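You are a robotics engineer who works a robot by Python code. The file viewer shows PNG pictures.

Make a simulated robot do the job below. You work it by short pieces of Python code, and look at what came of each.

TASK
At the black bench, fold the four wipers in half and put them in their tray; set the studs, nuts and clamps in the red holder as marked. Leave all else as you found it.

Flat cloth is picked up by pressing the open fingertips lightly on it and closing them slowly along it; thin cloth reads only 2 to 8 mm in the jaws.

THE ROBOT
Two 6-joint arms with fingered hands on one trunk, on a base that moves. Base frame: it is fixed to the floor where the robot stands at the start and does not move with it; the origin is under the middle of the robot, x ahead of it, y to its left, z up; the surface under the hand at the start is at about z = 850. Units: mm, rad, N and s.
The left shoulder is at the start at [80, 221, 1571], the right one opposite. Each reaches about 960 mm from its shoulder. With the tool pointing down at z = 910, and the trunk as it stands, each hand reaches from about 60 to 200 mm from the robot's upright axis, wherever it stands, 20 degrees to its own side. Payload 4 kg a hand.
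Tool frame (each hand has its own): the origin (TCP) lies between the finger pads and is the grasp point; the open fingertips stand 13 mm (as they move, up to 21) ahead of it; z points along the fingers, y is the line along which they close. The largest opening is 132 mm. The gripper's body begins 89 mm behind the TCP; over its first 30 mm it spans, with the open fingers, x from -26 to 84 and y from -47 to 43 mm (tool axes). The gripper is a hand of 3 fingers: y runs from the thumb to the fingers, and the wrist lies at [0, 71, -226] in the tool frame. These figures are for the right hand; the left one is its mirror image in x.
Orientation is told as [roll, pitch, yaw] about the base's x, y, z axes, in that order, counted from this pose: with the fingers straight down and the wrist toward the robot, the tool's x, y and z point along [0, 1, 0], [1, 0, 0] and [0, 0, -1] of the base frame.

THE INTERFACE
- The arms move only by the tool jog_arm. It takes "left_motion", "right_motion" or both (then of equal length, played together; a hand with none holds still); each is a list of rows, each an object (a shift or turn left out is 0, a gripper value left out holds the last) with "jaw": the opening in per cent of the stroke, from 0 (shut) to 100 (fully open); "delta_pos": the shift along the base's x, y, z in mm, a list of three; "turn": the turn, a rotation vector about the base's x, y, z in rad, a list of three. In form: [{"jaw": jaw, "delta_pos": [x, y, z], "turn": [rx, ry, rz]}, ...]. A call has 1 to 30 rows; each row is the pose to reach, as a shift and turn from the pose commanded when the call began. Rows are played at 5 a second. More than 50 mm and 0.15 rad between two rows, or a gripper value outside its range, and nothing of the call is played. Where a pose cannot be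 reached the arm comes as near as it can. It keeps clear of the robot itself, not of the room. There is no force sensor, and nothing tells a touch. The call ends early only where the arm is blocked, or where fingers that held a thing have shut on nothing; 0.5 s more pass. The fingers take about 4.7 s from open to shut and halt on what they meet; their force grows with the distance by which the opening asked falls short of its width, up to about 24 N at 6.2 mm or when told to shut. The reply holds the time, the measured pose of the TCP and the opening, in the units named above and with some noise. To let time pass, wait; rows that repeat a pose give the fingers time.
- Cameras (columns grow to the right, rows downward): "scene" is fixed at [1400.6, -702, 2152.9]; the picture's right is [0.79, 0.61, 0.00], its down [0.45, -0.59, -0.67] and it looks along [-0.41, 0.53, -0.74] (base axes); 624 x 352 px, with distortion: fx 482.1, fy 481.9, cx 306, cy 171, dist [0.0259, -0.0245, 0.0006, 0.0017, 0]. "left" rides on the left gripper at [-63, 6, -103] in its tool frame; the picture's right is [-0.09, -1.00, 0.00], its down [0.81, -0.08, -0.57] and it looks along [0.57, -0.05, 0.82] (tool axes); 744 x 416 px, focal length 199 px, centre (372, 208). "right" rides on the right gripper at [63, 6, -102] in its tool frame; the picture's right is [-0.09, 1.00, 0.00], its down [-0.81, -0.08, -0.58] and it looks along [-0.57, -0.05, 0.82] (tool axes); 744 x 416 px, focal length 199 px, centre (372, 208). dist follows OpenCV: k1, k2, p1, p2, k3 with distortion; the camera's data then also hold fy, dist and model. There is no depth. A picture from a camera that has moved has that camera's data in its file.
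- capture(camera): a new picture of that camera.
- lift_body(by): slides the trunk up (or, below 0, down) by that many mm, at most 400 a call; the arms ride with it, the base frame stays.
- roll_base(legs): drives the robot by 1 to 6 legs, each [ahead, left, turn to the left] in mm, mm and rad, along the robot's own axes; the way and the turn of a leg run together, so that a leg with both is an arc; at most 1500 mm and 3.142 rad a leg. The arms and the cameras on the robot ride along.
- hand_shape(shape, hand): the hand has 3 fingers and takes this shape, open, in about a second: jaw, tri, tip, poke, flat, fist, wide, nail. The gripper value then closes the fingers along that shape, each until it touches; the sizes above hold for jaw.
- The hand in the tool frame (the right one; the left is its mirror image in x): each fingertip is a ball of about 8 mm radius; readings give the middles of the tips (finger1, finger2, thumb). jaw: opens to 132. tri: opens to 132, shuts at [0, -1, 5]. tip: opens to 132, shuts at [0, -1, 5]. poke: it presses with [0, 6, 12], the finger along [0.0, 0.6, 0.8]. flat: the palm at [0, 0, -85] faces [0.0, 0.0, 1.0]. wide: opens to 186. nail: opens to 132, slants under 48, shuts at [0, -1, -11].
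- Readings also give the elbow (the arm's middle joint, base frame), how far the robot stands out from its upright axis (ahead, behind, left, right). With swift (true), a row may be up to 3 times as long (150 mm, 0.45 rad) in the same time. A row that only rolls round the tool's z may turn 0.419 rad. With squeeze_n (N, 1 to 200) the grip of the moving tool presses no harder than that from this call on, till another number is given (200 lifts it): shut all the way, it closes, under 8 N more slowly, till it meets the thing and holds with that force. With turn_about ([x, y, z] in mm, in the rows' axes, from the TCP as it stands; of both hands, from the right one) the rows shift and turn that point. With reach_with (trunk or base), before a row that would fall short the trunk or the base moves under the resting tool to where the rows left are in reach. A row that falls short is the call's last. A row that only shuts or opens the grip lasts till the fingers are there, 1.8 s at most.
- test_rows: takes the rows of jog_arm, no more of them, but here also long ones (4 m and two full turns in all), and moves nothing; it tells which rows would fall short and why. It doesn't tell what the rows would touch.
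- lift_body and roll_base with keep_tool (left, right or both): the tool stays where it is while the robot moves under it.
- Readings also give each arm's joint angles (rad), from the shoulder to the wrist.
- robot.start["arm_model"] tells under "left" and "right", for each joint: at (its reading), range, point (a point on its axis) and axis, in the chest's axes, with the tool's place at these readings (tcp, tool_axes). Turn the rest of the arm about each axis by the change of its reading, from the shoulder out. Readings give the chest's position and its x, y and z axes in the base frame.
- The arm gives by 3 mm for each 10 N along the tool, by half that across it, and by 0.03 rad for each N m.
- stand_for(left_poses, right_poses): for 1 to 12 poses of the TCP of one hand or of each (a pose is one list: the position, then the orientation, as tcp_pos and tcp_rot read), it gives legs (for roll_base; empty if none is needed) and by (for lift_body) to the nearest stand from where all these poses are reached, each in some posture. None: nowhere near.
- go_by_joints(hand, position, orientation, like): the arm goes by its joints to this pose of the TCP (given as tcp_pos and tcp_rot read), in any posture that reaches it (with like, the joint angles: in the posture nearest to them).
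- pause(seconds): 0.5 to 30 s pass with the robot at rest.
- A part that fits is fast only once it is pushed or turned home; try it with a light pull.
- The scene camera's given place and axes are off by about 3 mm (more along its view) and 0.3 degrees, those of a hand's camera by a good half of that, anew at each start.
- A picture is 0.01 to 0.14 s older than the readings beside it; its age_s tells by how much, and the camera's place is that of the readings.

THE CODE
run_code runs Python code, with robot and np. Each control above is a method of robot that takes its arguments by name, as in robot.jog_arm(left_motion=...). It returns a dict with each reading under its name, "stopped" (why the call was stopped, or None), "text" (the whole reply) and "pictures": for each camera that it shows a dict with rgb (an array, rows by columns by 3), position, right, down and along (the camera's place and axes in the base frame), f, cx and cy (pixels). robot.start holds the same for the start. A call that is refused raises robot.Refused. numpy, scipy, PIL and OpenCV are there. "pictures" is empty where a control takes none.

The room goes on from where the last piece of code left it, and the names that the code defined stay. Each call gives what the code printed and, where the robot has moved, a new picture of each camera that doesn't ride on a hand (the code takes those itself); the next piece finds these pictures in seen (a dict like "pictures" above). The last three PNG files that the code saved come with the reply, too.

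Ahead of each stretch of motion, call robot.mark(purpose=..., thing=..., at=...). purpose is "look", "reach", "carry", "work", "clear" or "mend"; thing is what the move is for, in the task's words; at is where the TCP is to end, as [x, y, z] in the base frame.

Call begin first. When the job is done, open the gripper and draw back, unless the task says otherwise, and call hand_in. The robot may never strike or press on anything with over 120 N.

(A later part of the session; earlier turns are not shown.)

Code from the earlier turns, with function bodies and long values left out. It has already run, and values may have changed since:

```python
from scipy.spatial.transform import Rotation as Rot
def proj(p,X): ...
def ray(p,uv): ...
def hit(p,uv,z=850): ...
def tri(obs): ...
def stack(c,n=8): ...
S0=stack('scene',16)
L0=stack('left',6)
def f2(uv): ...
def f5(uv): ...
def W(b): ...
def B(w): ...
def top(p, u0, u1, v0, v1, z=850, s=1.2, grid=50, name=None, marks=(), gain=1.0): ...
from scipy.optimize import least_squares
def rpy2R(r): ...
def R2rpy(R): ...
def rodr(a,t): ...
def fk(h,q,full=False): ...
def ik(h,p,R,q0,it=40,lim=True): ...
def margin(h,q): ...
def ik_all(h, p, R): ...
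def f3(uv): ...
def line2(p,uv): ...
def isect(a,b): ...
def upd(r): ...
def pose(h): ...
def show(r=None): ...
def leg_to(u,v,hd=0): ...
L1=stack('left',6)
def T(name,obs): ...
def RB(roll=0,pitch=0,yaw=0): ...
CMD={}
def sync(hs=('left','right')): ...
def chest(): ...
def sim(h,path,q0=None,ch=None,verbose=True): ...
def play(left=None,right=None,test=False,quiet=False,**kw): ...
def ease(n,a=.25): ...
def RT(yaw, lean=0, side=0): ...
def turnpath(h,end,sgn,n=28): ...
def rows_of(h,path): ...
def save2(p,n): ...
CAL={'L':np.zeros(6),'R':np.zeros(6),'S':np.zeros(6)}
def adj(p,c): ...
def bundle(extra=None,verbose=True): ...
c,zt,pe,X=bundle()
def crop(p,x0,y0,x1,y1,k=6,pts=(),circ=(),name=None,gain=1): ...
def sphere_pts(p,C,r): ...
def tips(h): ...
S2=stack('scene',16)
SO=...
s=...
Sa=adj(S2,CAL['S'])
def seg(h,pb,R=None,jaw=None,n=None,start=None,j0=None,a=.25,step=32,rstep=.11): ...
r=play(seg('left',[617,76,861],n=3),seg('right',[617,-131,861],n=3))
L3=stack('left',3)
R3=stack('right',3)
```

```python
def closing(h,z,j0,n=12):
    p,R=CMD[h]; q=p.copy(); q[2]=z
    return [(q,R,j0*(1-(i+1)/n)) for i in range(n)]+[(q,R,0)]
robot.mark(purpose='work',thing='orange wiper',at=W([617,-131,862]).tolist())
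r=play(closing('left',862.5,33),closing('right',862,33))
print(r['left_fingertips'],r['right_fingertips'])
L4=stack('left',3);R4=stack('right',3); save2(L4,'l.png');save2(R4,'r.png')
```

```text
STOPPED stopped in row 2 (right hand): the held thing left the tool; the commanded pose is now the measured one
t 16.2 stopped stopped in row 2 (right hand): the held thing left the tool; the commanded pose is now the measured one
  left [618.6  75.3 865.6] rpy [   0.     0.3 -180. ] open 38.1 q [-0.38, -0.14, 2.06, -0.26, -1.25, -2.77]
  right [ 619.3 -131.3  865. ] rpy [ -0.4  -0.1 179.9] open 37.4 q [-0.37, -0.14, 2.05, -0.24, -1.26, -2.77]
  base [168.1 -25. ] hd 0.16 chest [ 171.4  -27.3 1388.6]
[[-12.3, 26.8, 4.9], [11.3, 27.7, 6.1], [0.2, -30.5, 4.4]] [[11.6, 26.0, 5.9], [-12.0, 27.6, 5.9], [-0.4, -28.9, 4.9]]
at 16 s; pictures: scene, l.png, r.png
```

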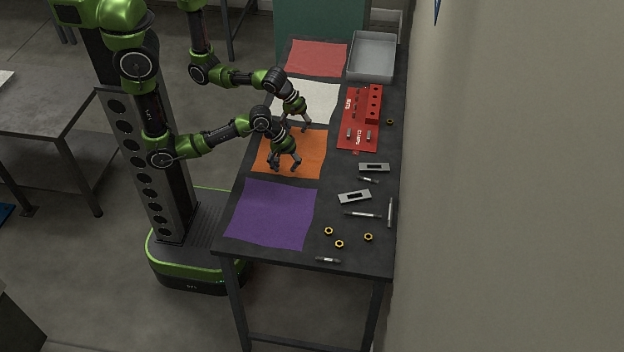

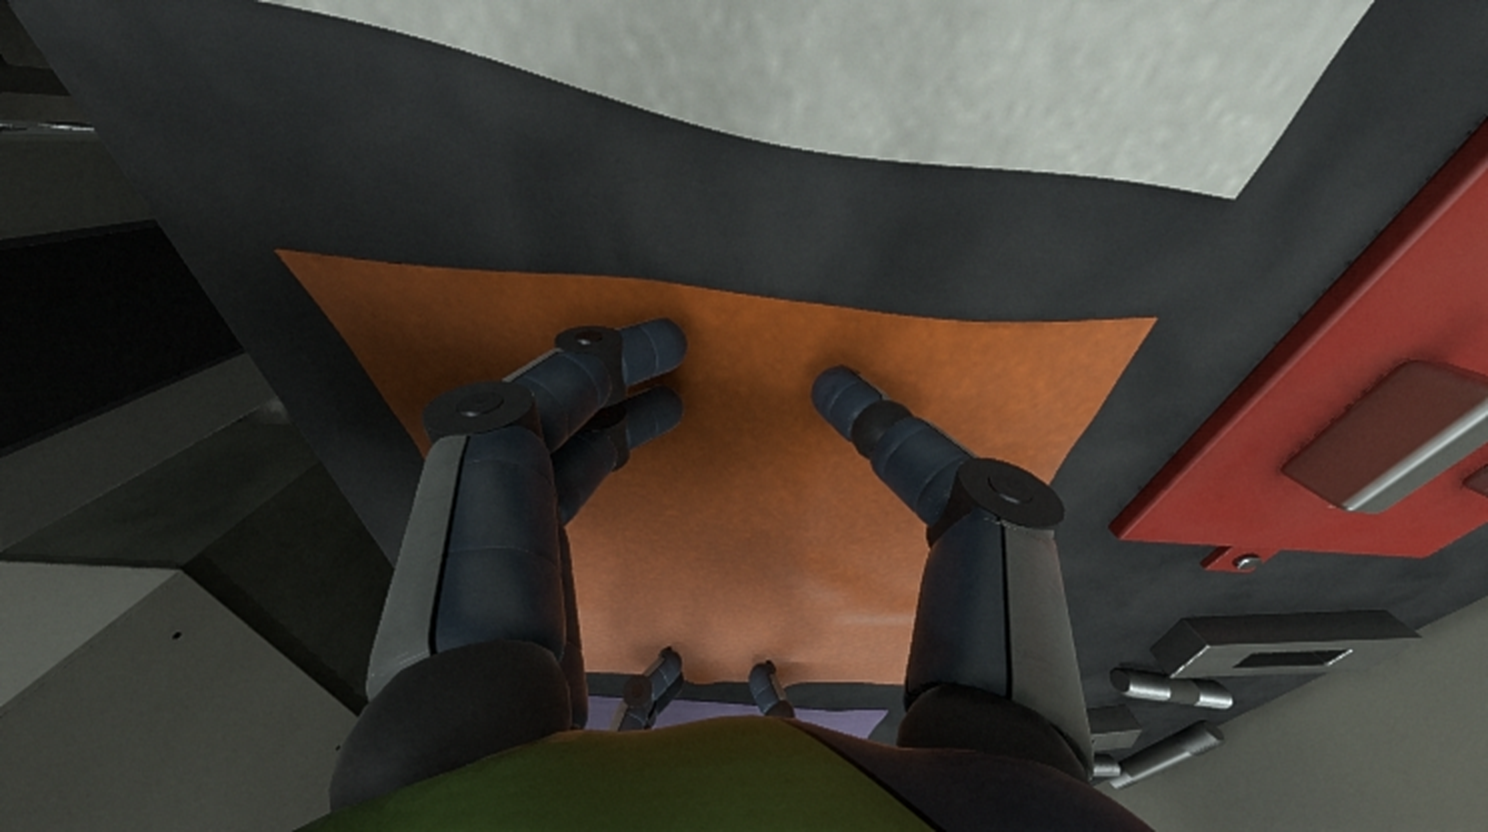

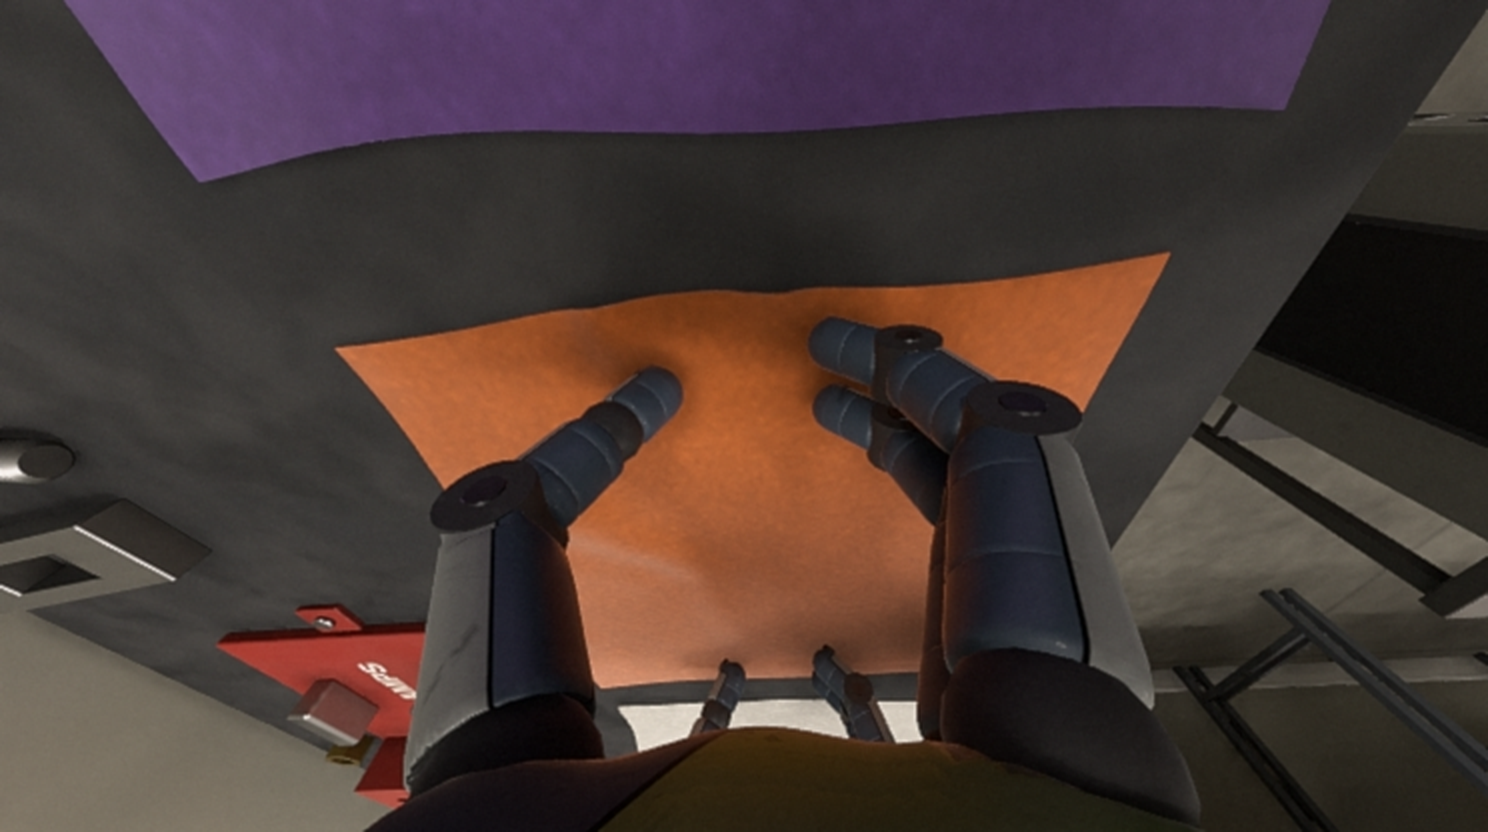

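```python
r=play(closing('left',863.3,26,n=7),closing('right',862.7,26,n=7))
print(r['left_fingertips'],r['right_fingertips'])
L4=stack('left',3);R4=stack('right',3); save2(L4,'l.png');save2(R4,'r.png')
```

```text
STOPPED stopped in row 2 (right hand): the held thing left the tool; the commanded pose is now the measured one
t 17.9 stopped stopped in row 2 (right hand): the held thing left the tool; the commanded pose is now the measured one
  left [618.6  75.1 865.9] rpy [  0.    0.  179.9] open 36.0 q [-0.38, -0.14, 2.06, -0.25, -1.26, -2.77]
  right [ 619.5 -131.4  864.8] rpy [ -0.4   0.  179.9] open 26.5 q [-0.37, -0.14, 2.05, -0.24, -1.25, -2.77]
  base [168.1 -25. ] hd 0.16 chest [ 171.   -27.4 1388.5]
[[-11.6, 26.4, 6.0], [11.8, 26.4, 6.1], [0.2, -26.6, 3.7]] [[12.0, 21.3, 5.8], [-12.3, 22.1, 5.9], [-0.5, -23.9, 4.0]]
at 19 s; pictures: scene, l.png, r.png
```

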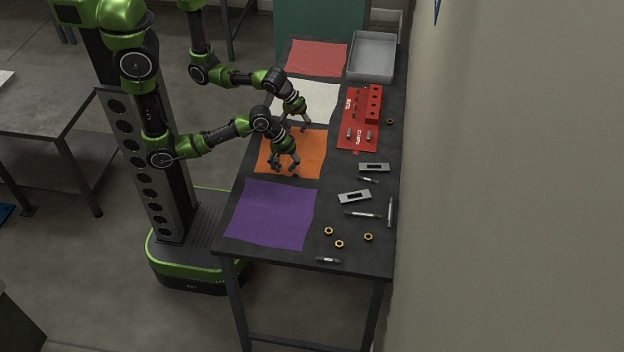

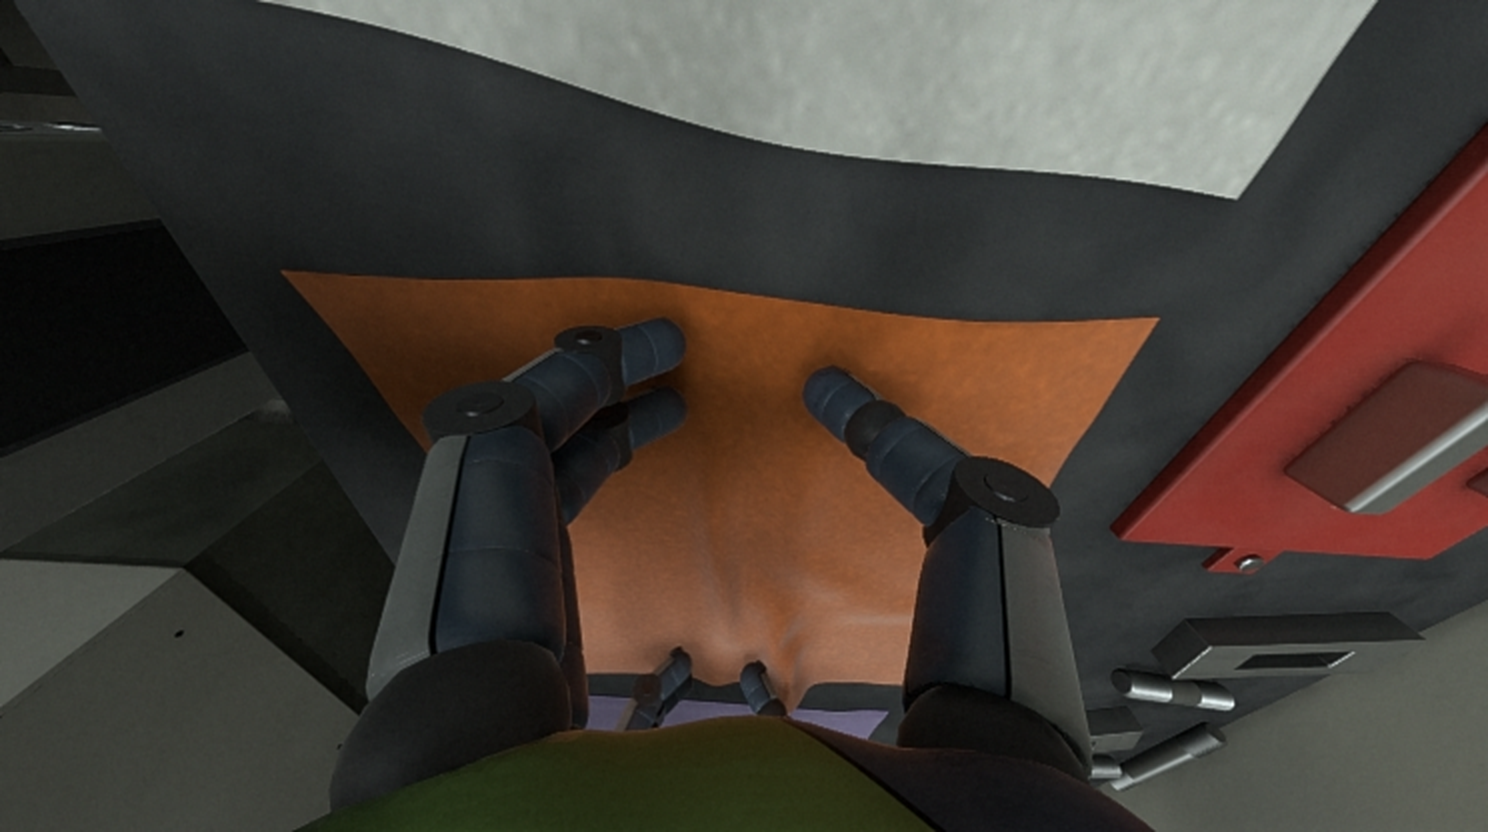

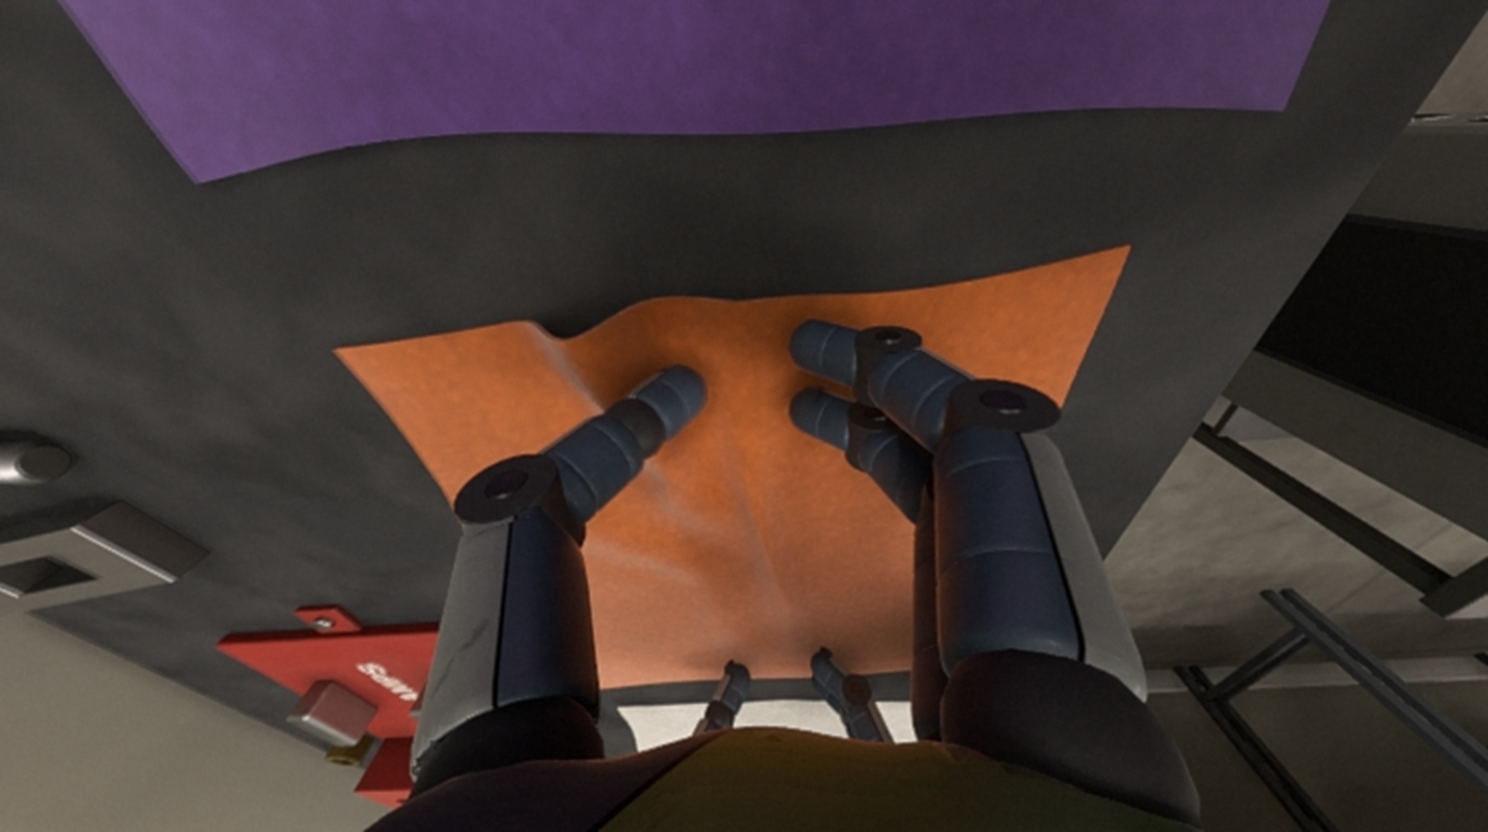

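```python
pl=[(W([618.6,75.3,863.3]),RT(180,-2),None)];pr=[(W([619.5,-131.3,862.6]),RT(180,-2),None)]
pl+=[(pl[0][0],pl[0][1],0)];pr+=[(pr[0][0],pr[0][1],0)]
r=play(pl,pr)
print(r['left_fingertips'],r['right_fingertips'])
L4=stack('left',3);R4=stack('right',3); save2(L4,'l.png');save2(R4,'r.png')
```

```text
t 25.1 stopped None
  left [618.1  75.  865.4] rpy [   0.    -1.7 -180. ] open 38.8 q [-0.37, -0.12, 2.04, -0.24, -1.29, -2.78]
  right [ 618.2 -131.1  862.5] rpy [  -0.1   -2.  -180. ] open 6.8 q [-0.36, -0.12, 2.03, -0.23, -1.29, -2.78]
  base [168.1 -25. ] hd 0.16 chest [ 170.   -27.2 1388.6]
[[-11.5, 25.9, 5.7], [11.6, 25.8, 4.7], [0.6, -28.8, 3.1]] [[13.3, 0.1, 2.0], [-12.5, -2.1, 1.4], [0.2, -11.7, 1.2]]
at 27 s; pictures: scene, l.png, r.png
```

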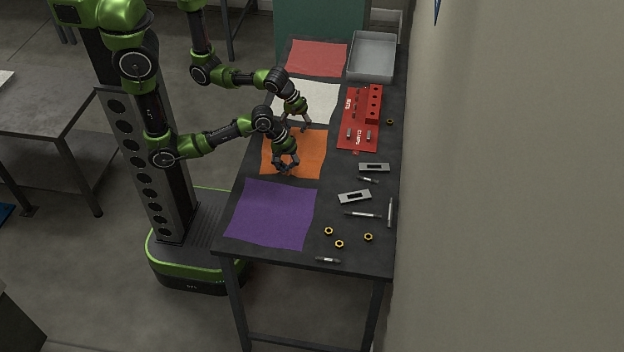

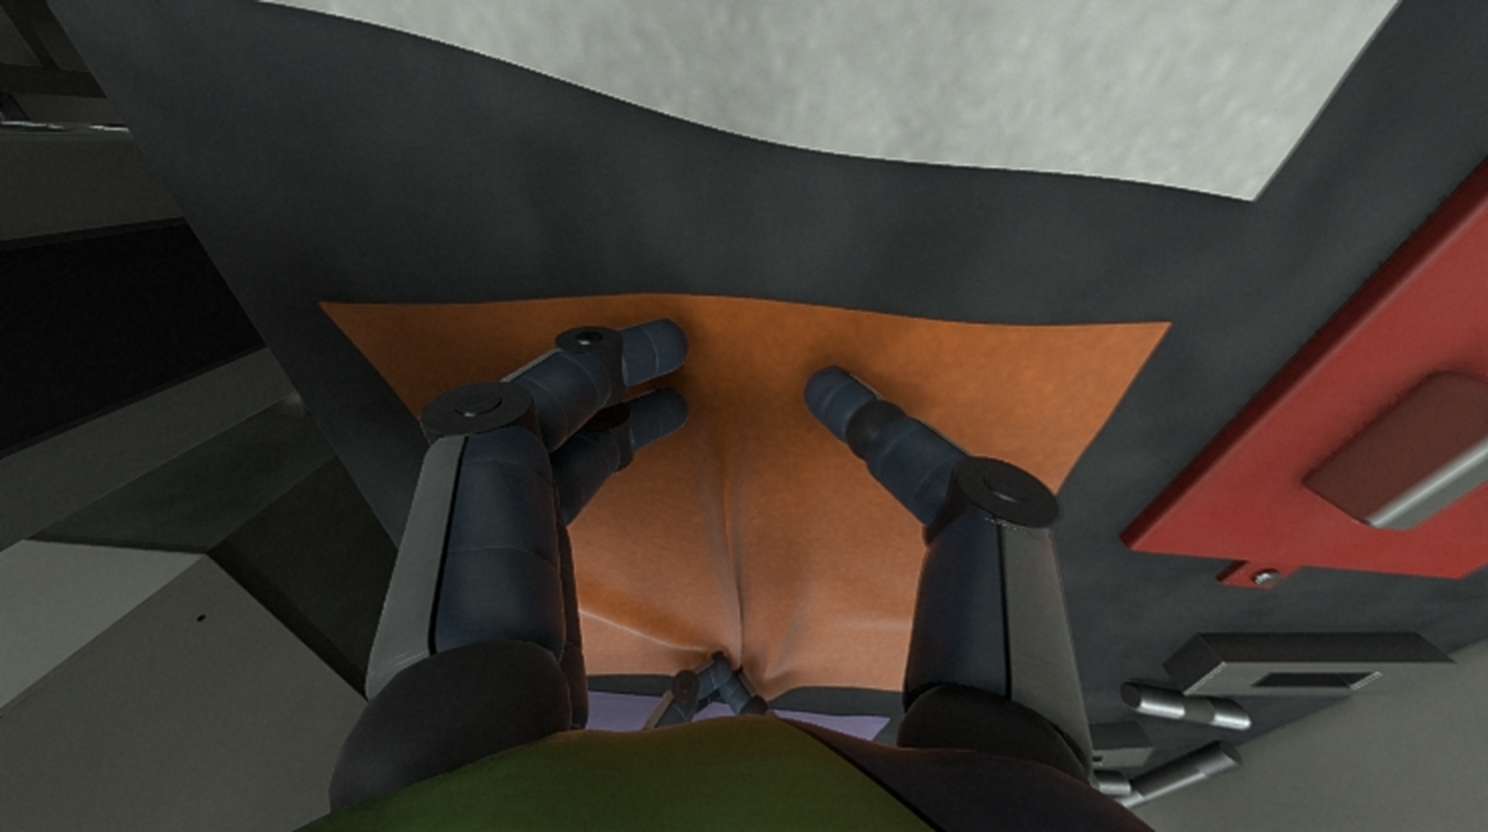

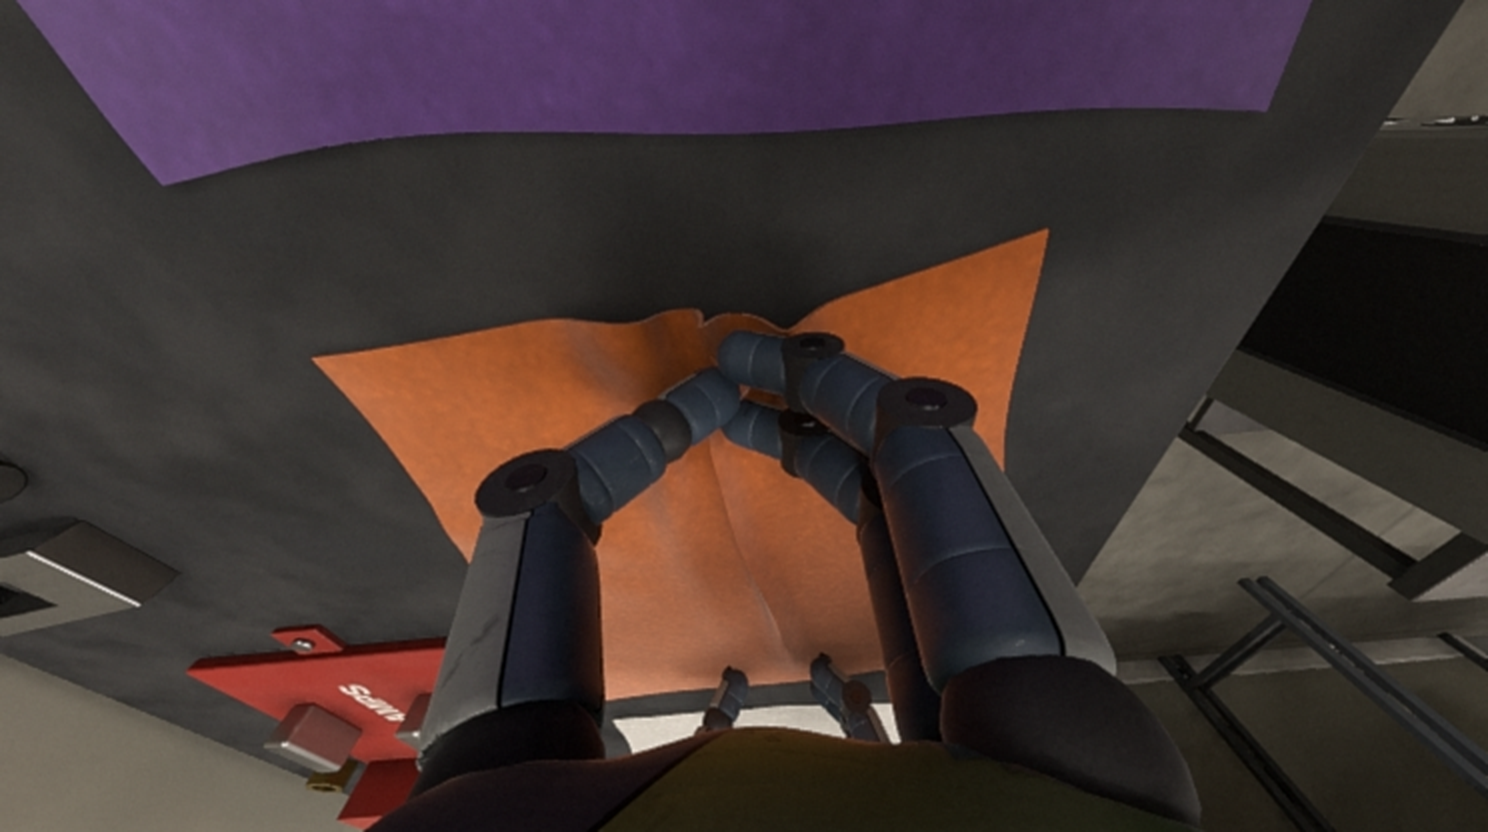

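```python
pl=[(W([618.3,75.2,z]),RT(180,-2),0) for z in (864.2,864.8,865.2,865.2)]
r=play(pl)
print(r['left_fingertips'],r['right_fingertips'])
L4=stack('left',3);R4=stack('right',3); save2(L4,'l.png');crop(R4,280,130,480,260,k=7,name='r.png',gain=1.3)
```

```text
t 29.6 stopped None
  left [617.9  75.  866.5] rpy [   0.    -1.7 -180. ] open 36.4 q [-0.37, -0.12, 2.05, -0.24, -1.3, -2.78]
  right [ 618.2 -131.1  862.5] rpy [  -0.1   -2.  -180. ] open 6.8 q [-0.36, -0.12, 2.03, -0.23, -1.29, -2.78]
  base [168.1 -25. ] hd 0.16 chest [ 170.1  -27.2 1388.6]
[[-11.5, 25.9, 5.7], [11.6, 25.8, 4.7], [0.2, -28.2, 5.0]] [[13.3, 0.1, 2.0], [-12.5, -2.1, 1.4], [0.2, -11.7, 1.2]]
at 32 s; pictures: scene, l.png, r.png
```

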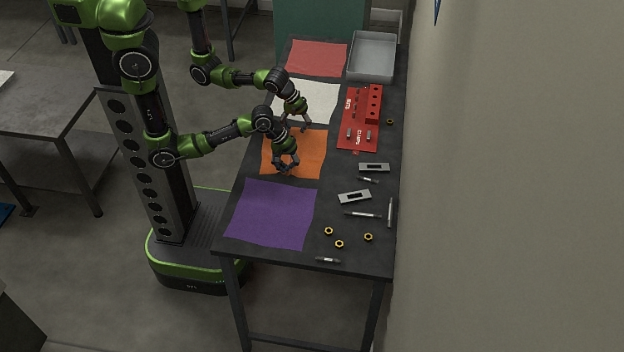

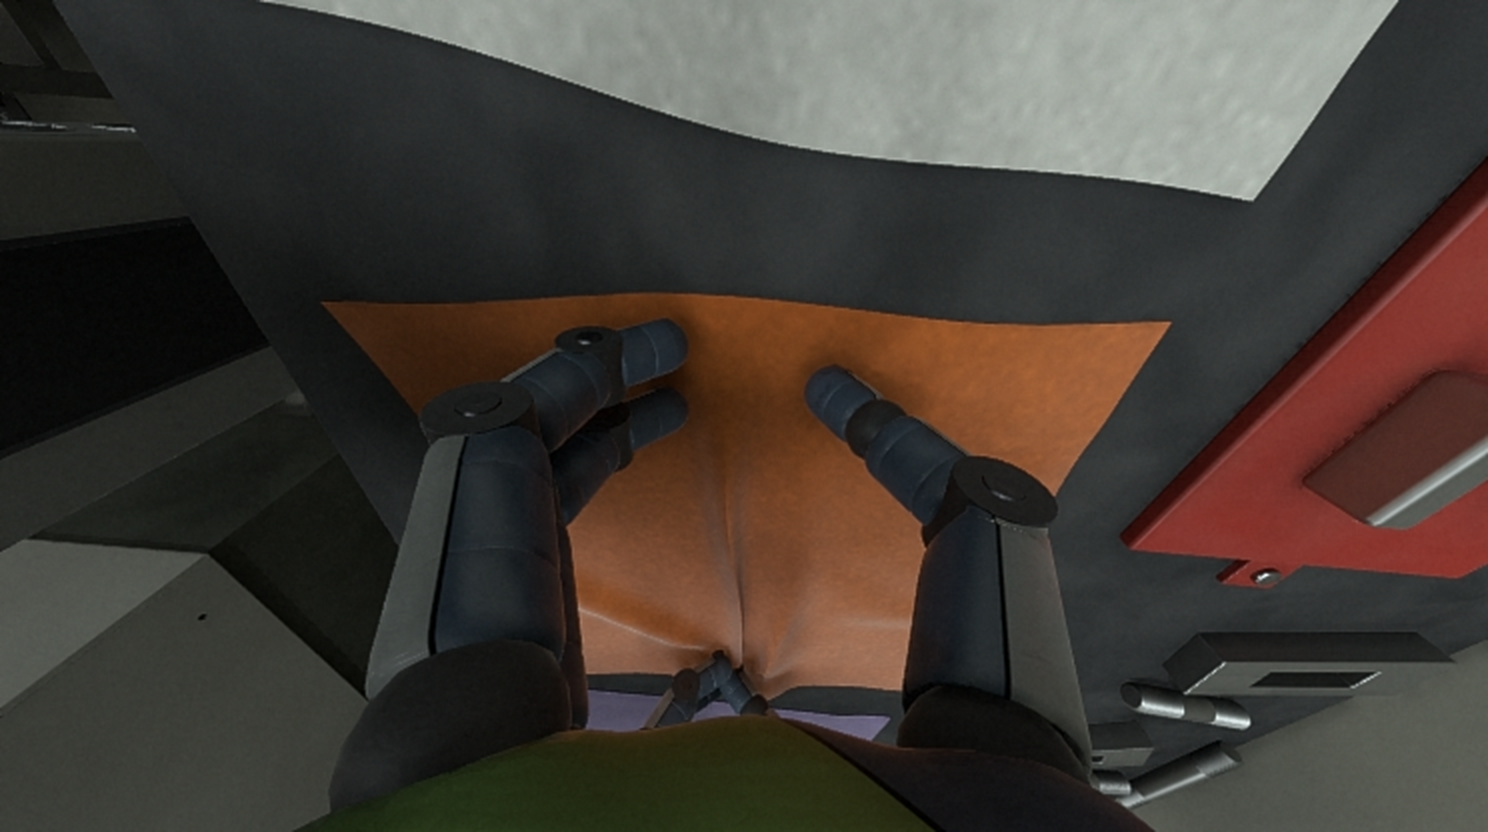

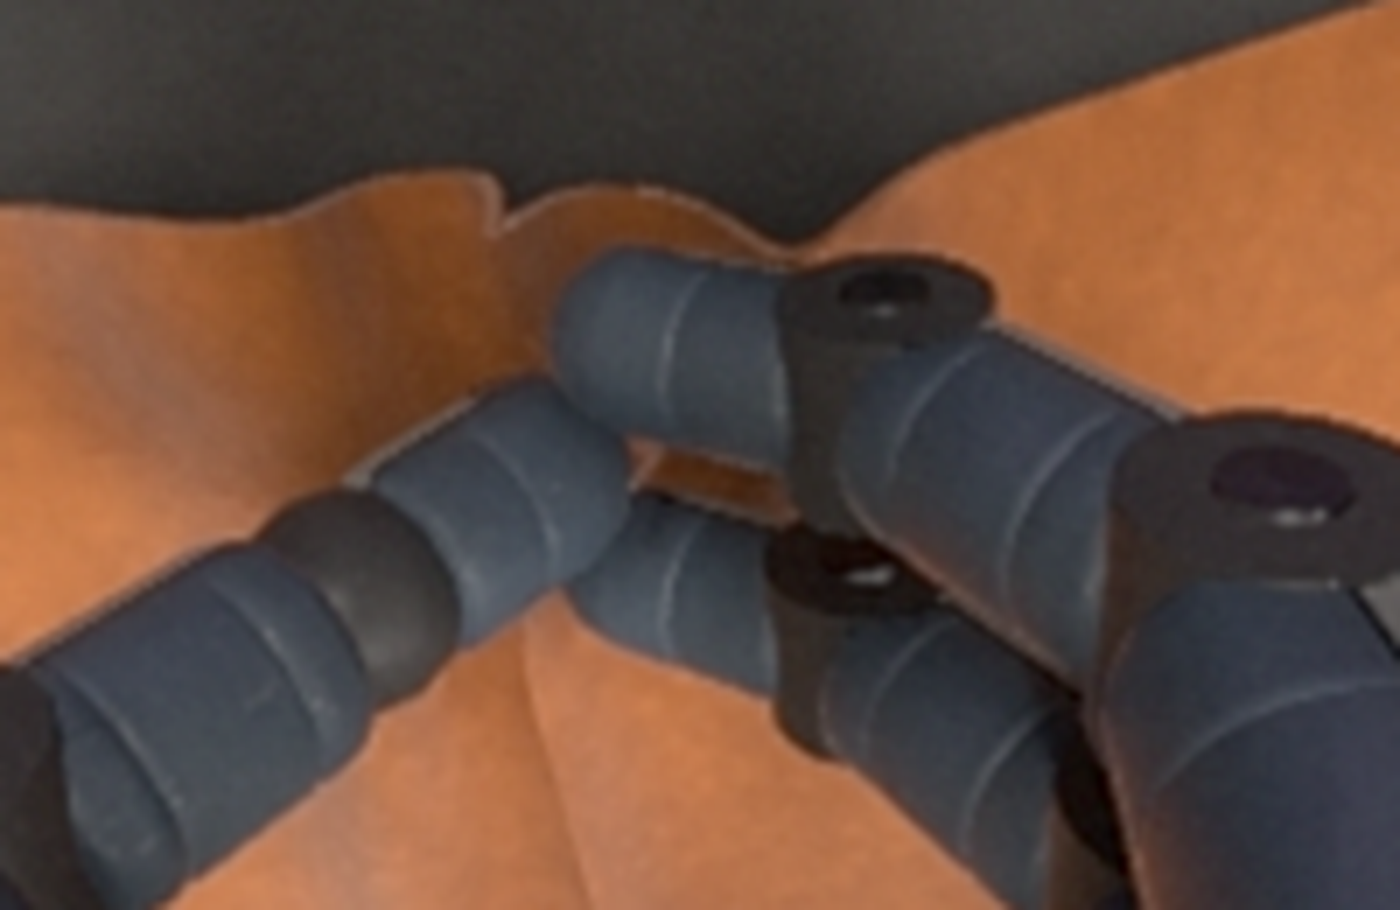

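```python
for z in (865.9,866.5):
    r=play([(W([618.3,75.2,z]),RT(180,-2),0)]*2)
    print(r['left_fingertips'])
    if r['left_opening']<33: break
print(r['text'])
L4=stack('left',3); save2(L4,'l.png');crop(L4,280,130,480,260,k=7,name='r.png',gain=1.3)
```

```text
t 34.1 stopped None
  left [617.9  75.  866. ] rpy [  -0.1   -1.9 -180. ] open 38.1 q [-0.37, -0.12, 2.04, -0.24, -1.3, -2.78]
  right [ 618.5 -131.2  862.4] rpy [  -0.1   -2.  -180. ] open 6.8 q [-0.36, -0.12, 2.03, -0.23, -1.29, -2.78]
  base [168.1 -25. ] hd 0.16 chest [ 170.6  -27.2 1388.6]
[[-11.5, 25.9, 5.7], [11.6, 25.8, 4.7], [0.3, -27.8, 3.7]]
t 34.7 stopped None
  left [617.9  75.  866.3] rpy [  -0.1   -1.9 -180. ] open 37.4 q [-0.37, -0.12, 2.04, -0.24, -1.3, -2.78]
  right [ 618.4 -131.2  862.4] rpy [  -0.1   -2.  -180. ] open 6.8 q [-0.36, -0.12, 2.03, -0.23, -1.29, -2.78]
  base [168.1 -25. ] hd 0.16 chest [ 170.5  -27.2 1388.6]
[[-11.5, 25.9, 5.7], [11.6, 25.8, 4.7], [0.3, -27.8, 3.7]]
time: 34.7
left_tcp_pos: [511.6, 354.5, 866.3]
left_tcp_rot: [-0.002, -0.033, -2.656]
left_opening: 37.4
left_shape: jaw
left_fingertips: [[-11.5, 25.9, 5.7], [11.6, 25.8, 4.7], [0.3, -27.8, 3.7]]
left_joint angles: [-0.372, -0.12, 0.0, 2.044, -0.236, -1.3, -2.78]
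left_elbow: [123.0, 287.0, 1012.0]
right_tcp_pos: [608.2, 172.4, 862.4]
right_tcp_rot: [-0.002, -0.035, -2.656]
right_opening: 6.8
right_shape: jaw
right_fingertips: [[13.3, 0.1, 2.0], [-12.5, -2.1, 1.4], [0.2, -11.7, 1.2]]
right_joint angles: [-0.365, -0.122, 0.0, 2.033, -0.23, -1.288, -2.784]
right_elbow: [331.0, -109.0, 1012.0]
left joints allow a turn about the tool's z of: [0.175, -1.222]
trunk travel left (down, up): [-641.0, 199.0]
robot x, y, heading: [160.4, 56.3, 0.488]
stands out: [520.0, 290.0, 310.0, 310.0]
chest position: [163.5, 55.5, 1388.6]
chest axes: [[0.8849, 0.4657, -0.0008], [-0.4657, 0.8849, -0.0002], [0.0006, 0.0005, 1.0]]
at 36 s; pictures: scene, l.png, r.png
```

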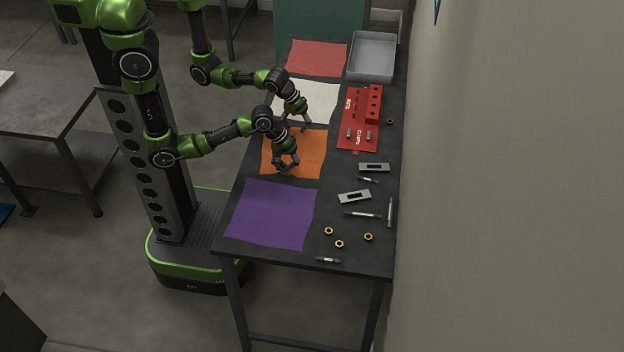

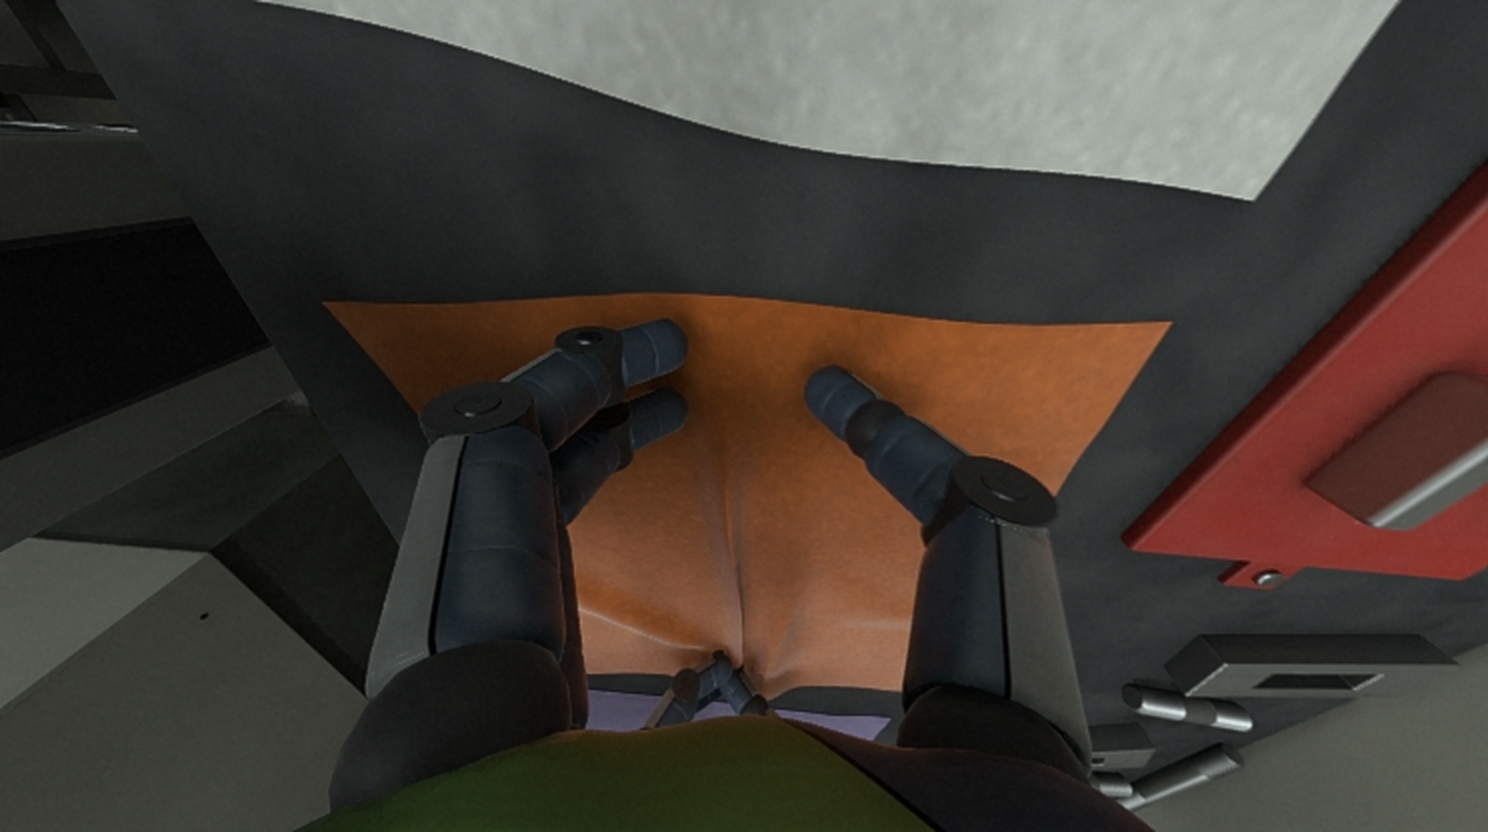

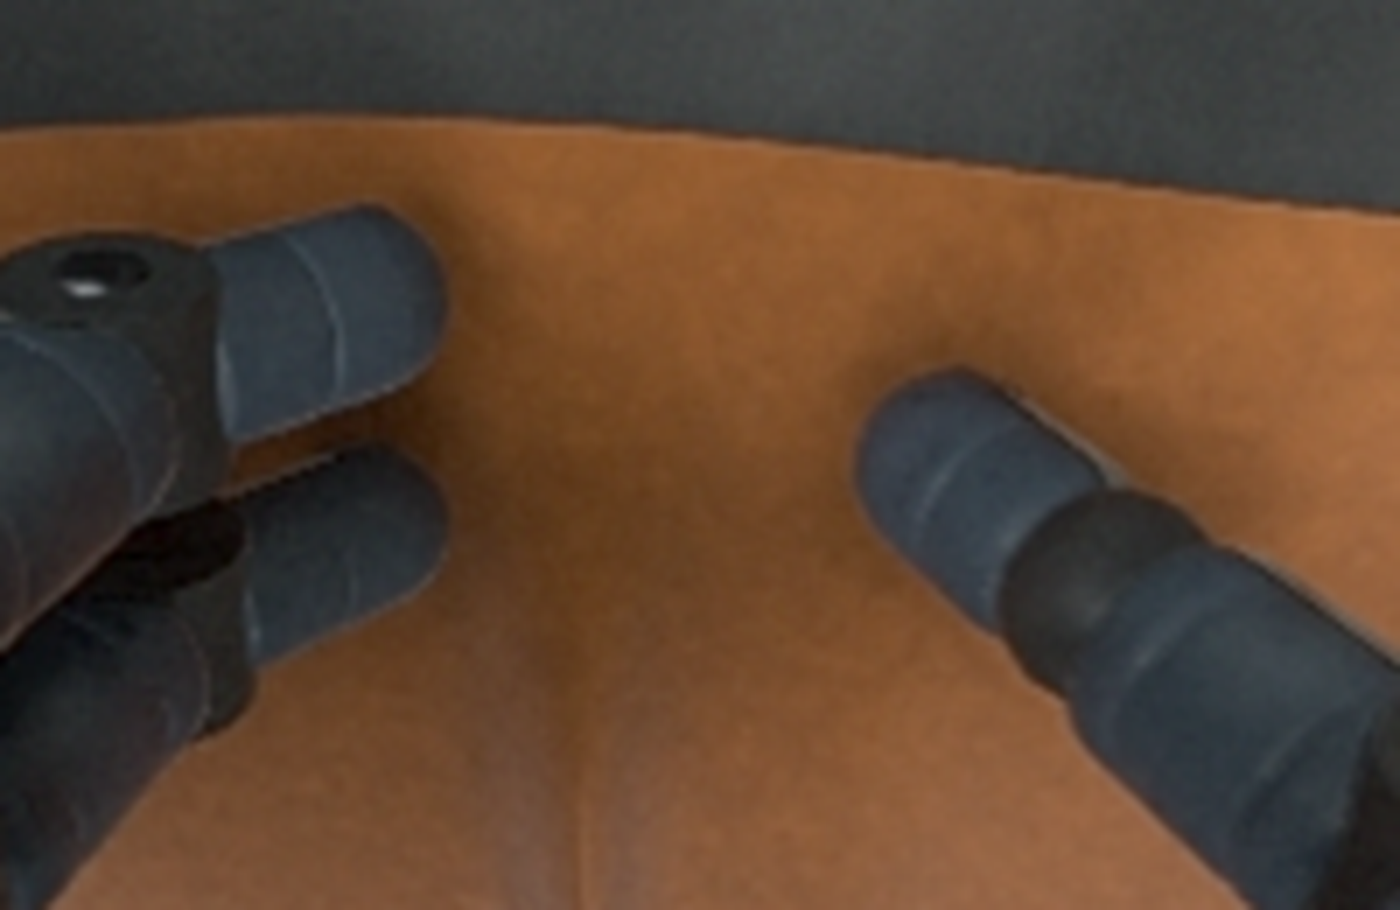

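```python
robot.mark(purpose='mend',thing='orange wiper',at=W([618,75,864]).tolist())
r=play([(W([618.3,75.2,866.5]),RT(180,-1.5),36)])
print(r['left_fingertips'])
r=play([(W([618.3,75.2,864.3]),RT(180,-1.5),36),(W([618.3,75.2,864.3]),RT(180,-1.5),0)])
print(r['left_fingertips'])
L4=stack('left',3); save2(L4,'l.png');crop(L4,280,130,480,260,k=7,name='r.png',gain=1.3)
```

```text
t 36.6 stopped None
  left [617.9  74.8 866.1] rpy [  -0.1   -1.4 -180. ] open 50.7 q [-0.38, -0.13, 2.05, -0.24, -1.29, -2.78]
  right [ 618.5 -131.2  862.5] rpy [  0.   -2.1 179.9] open 6.8 q [-0.37, -0.12, 2.04, -0.23, -1.29, -2.78]
  base [168.1 -25. ] hd 0.16 chest [ 170.9  -27.3 1388.6]
[[-11.8, 31.3, 4.8], [12.4, 32.5, 4.9], [0.2, -36.2, 4.1]]
STOPPED stopped in row 2 (left hand): the held thing left the tool; the commanded pose is now the measured one
t 40.3 stopped stopped in row 2 (left hand): the held thing left the tool; the commanded pose is now the measured one
  left [619.2  74.7 865.6] rpy [  -0.1   -1.2 -180. ] open 0.0 q [-0.38, -0.13, 2.05, -0.24, -1.28, -2.77]
  right [ 618.4 -131.4  863.1] rpy [  0.   -2.1 179.9] open 6.5 q [-0.37, -0.12, 2.04, -0.23, -1.29, -2.78]
  base [168.1 -25. ] hd 0.16 chest [ 171.3  -27.4 1388.6]
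[[-11.4, -1.5, 5.4], [12.3, -1.3, 5.2], [-0.2, -15.2, 4.4]]
at 40 s; pictures: scene, l.png, r.png
```

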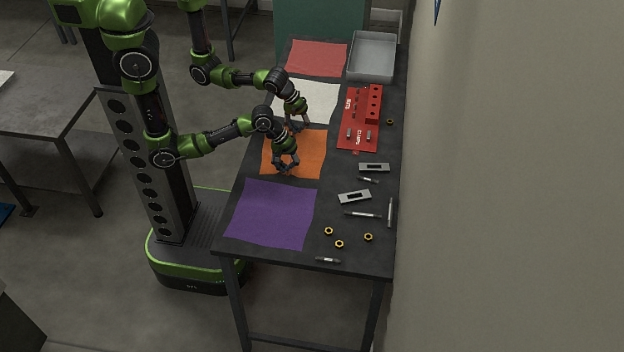

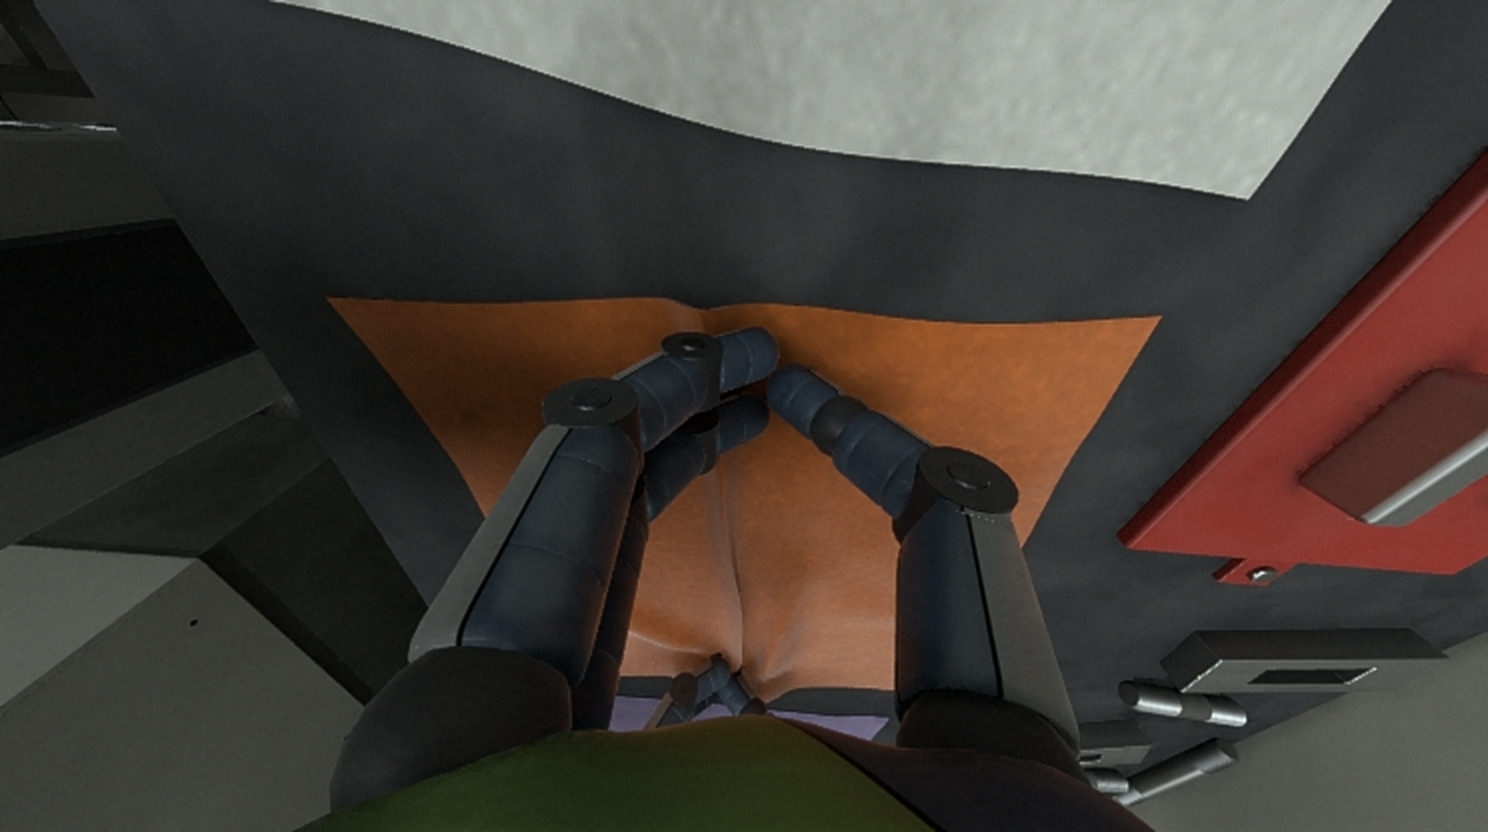

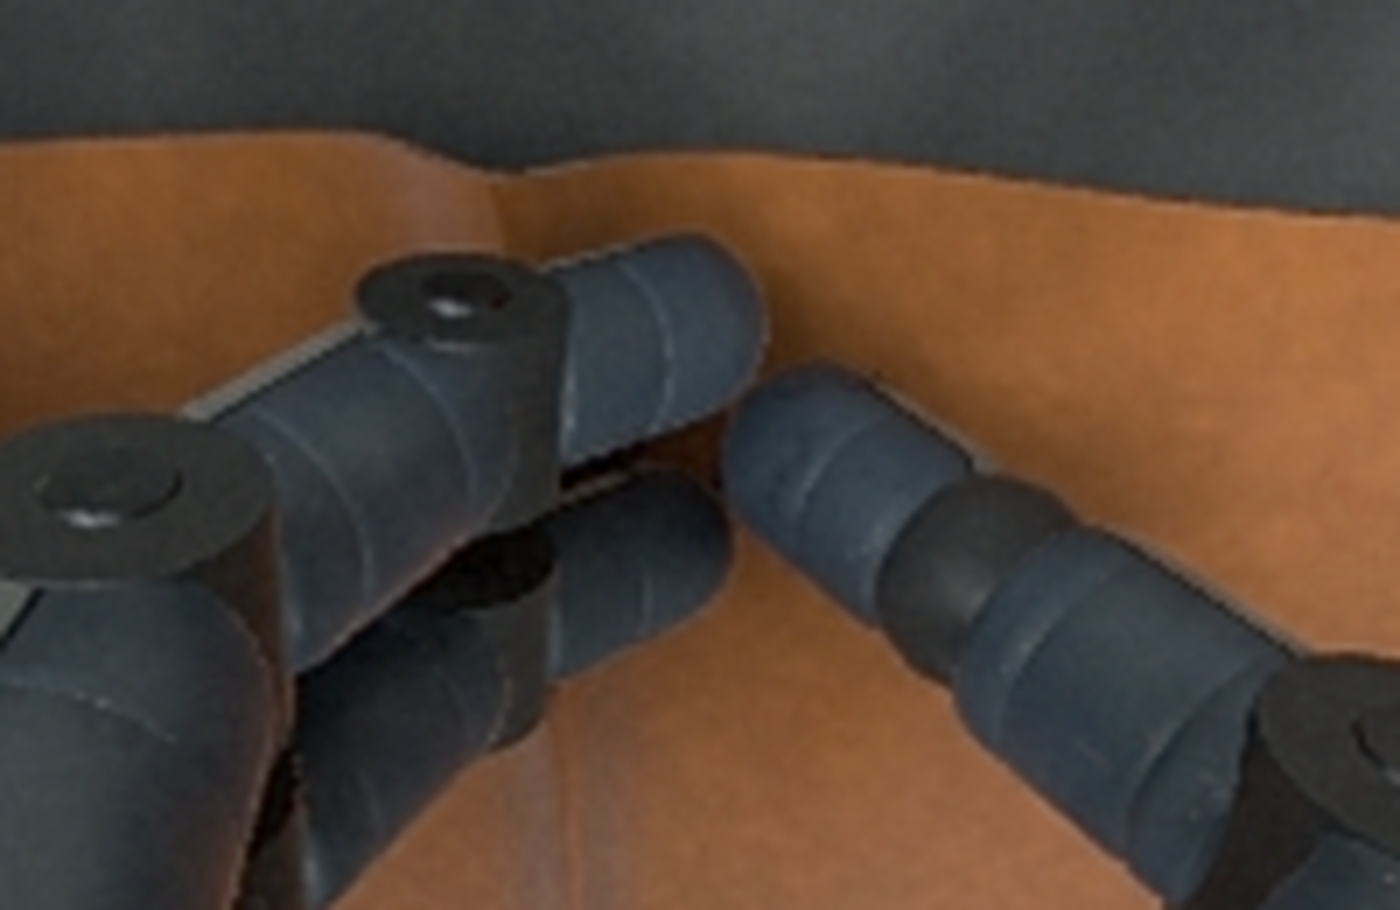

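```python
La=adj(L4,CAL['L'])
print(B(hit(La,f2((326,298)),851)),B(hit(La,f2((1162,316)),851)))
robot.mark(purpose='mend',thing='orange wiper',at=W([620,75,862]).tolist())
Rl=RT(180,-0.6)
r=play([(W([619.5,75,871]),Rl,None),(W([619.5,75,871]),Rl,38)])
print(r['left_fingertips'])
r=play([(W([619.5,75,z]),Rl,38) for z in (866,863,861.5)]+[(W([619.5,75,861.5]),Rl,0)])
print(r['left_fingertips'])
L4=stack('left',3); save2(L4,'l.png');crop(L4,280,130,480,260,k=7,name='r.png',gain=1.3)
```

```text
[489.5  86.5 851. ] [740.9 106.7 851. ]
t 41.5 stopped None
  left [617.9  75.2 868.7] rpy [  -0.1   -1.2 -179.9] open 50.0 q [-0.38, -0.13, 2.06, -0.24, -1.29, -2.78]
  right [ 618.2 -131.5  863. ] rpy [  0.   -2.1 179.9] open 6.1 q [-0.37, -0.12, 2.04, -0.23, -1.29, -2.78]
  base [168.1 -25. ] hd 0.16 chest [ 171.2  -27.3 1388.6]
[[-12.4, 31.6, 5.0], [11.9, 32.5, 4.7], [0.5, -33.8, 4.5]]
t 43.9 stopped None
  left [617.9  74.8 860.7] rpy [  -0.1   -0.9 -179.9] open 18.7 q [-0.38, -0.13, 2.04, -0.25, -1.26, -2.77]
  right [ 618.1 -131.6  863.2] rpy [  0.   -2.1 179.9] open 6.1 q [-0.37, -0.12, 2.04, -0.23, -1.29, -2.78]
  base [168.1 -25. ] hd 0.10 chest [ 170.8  -27.4 1388.6]
[[-11.9, 10.4, 1.1], [12.0, 6.7, 1.9], [0.3, -5.1, -3.1]]
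at 44 s; pictures: scene, l.png, r.png
```

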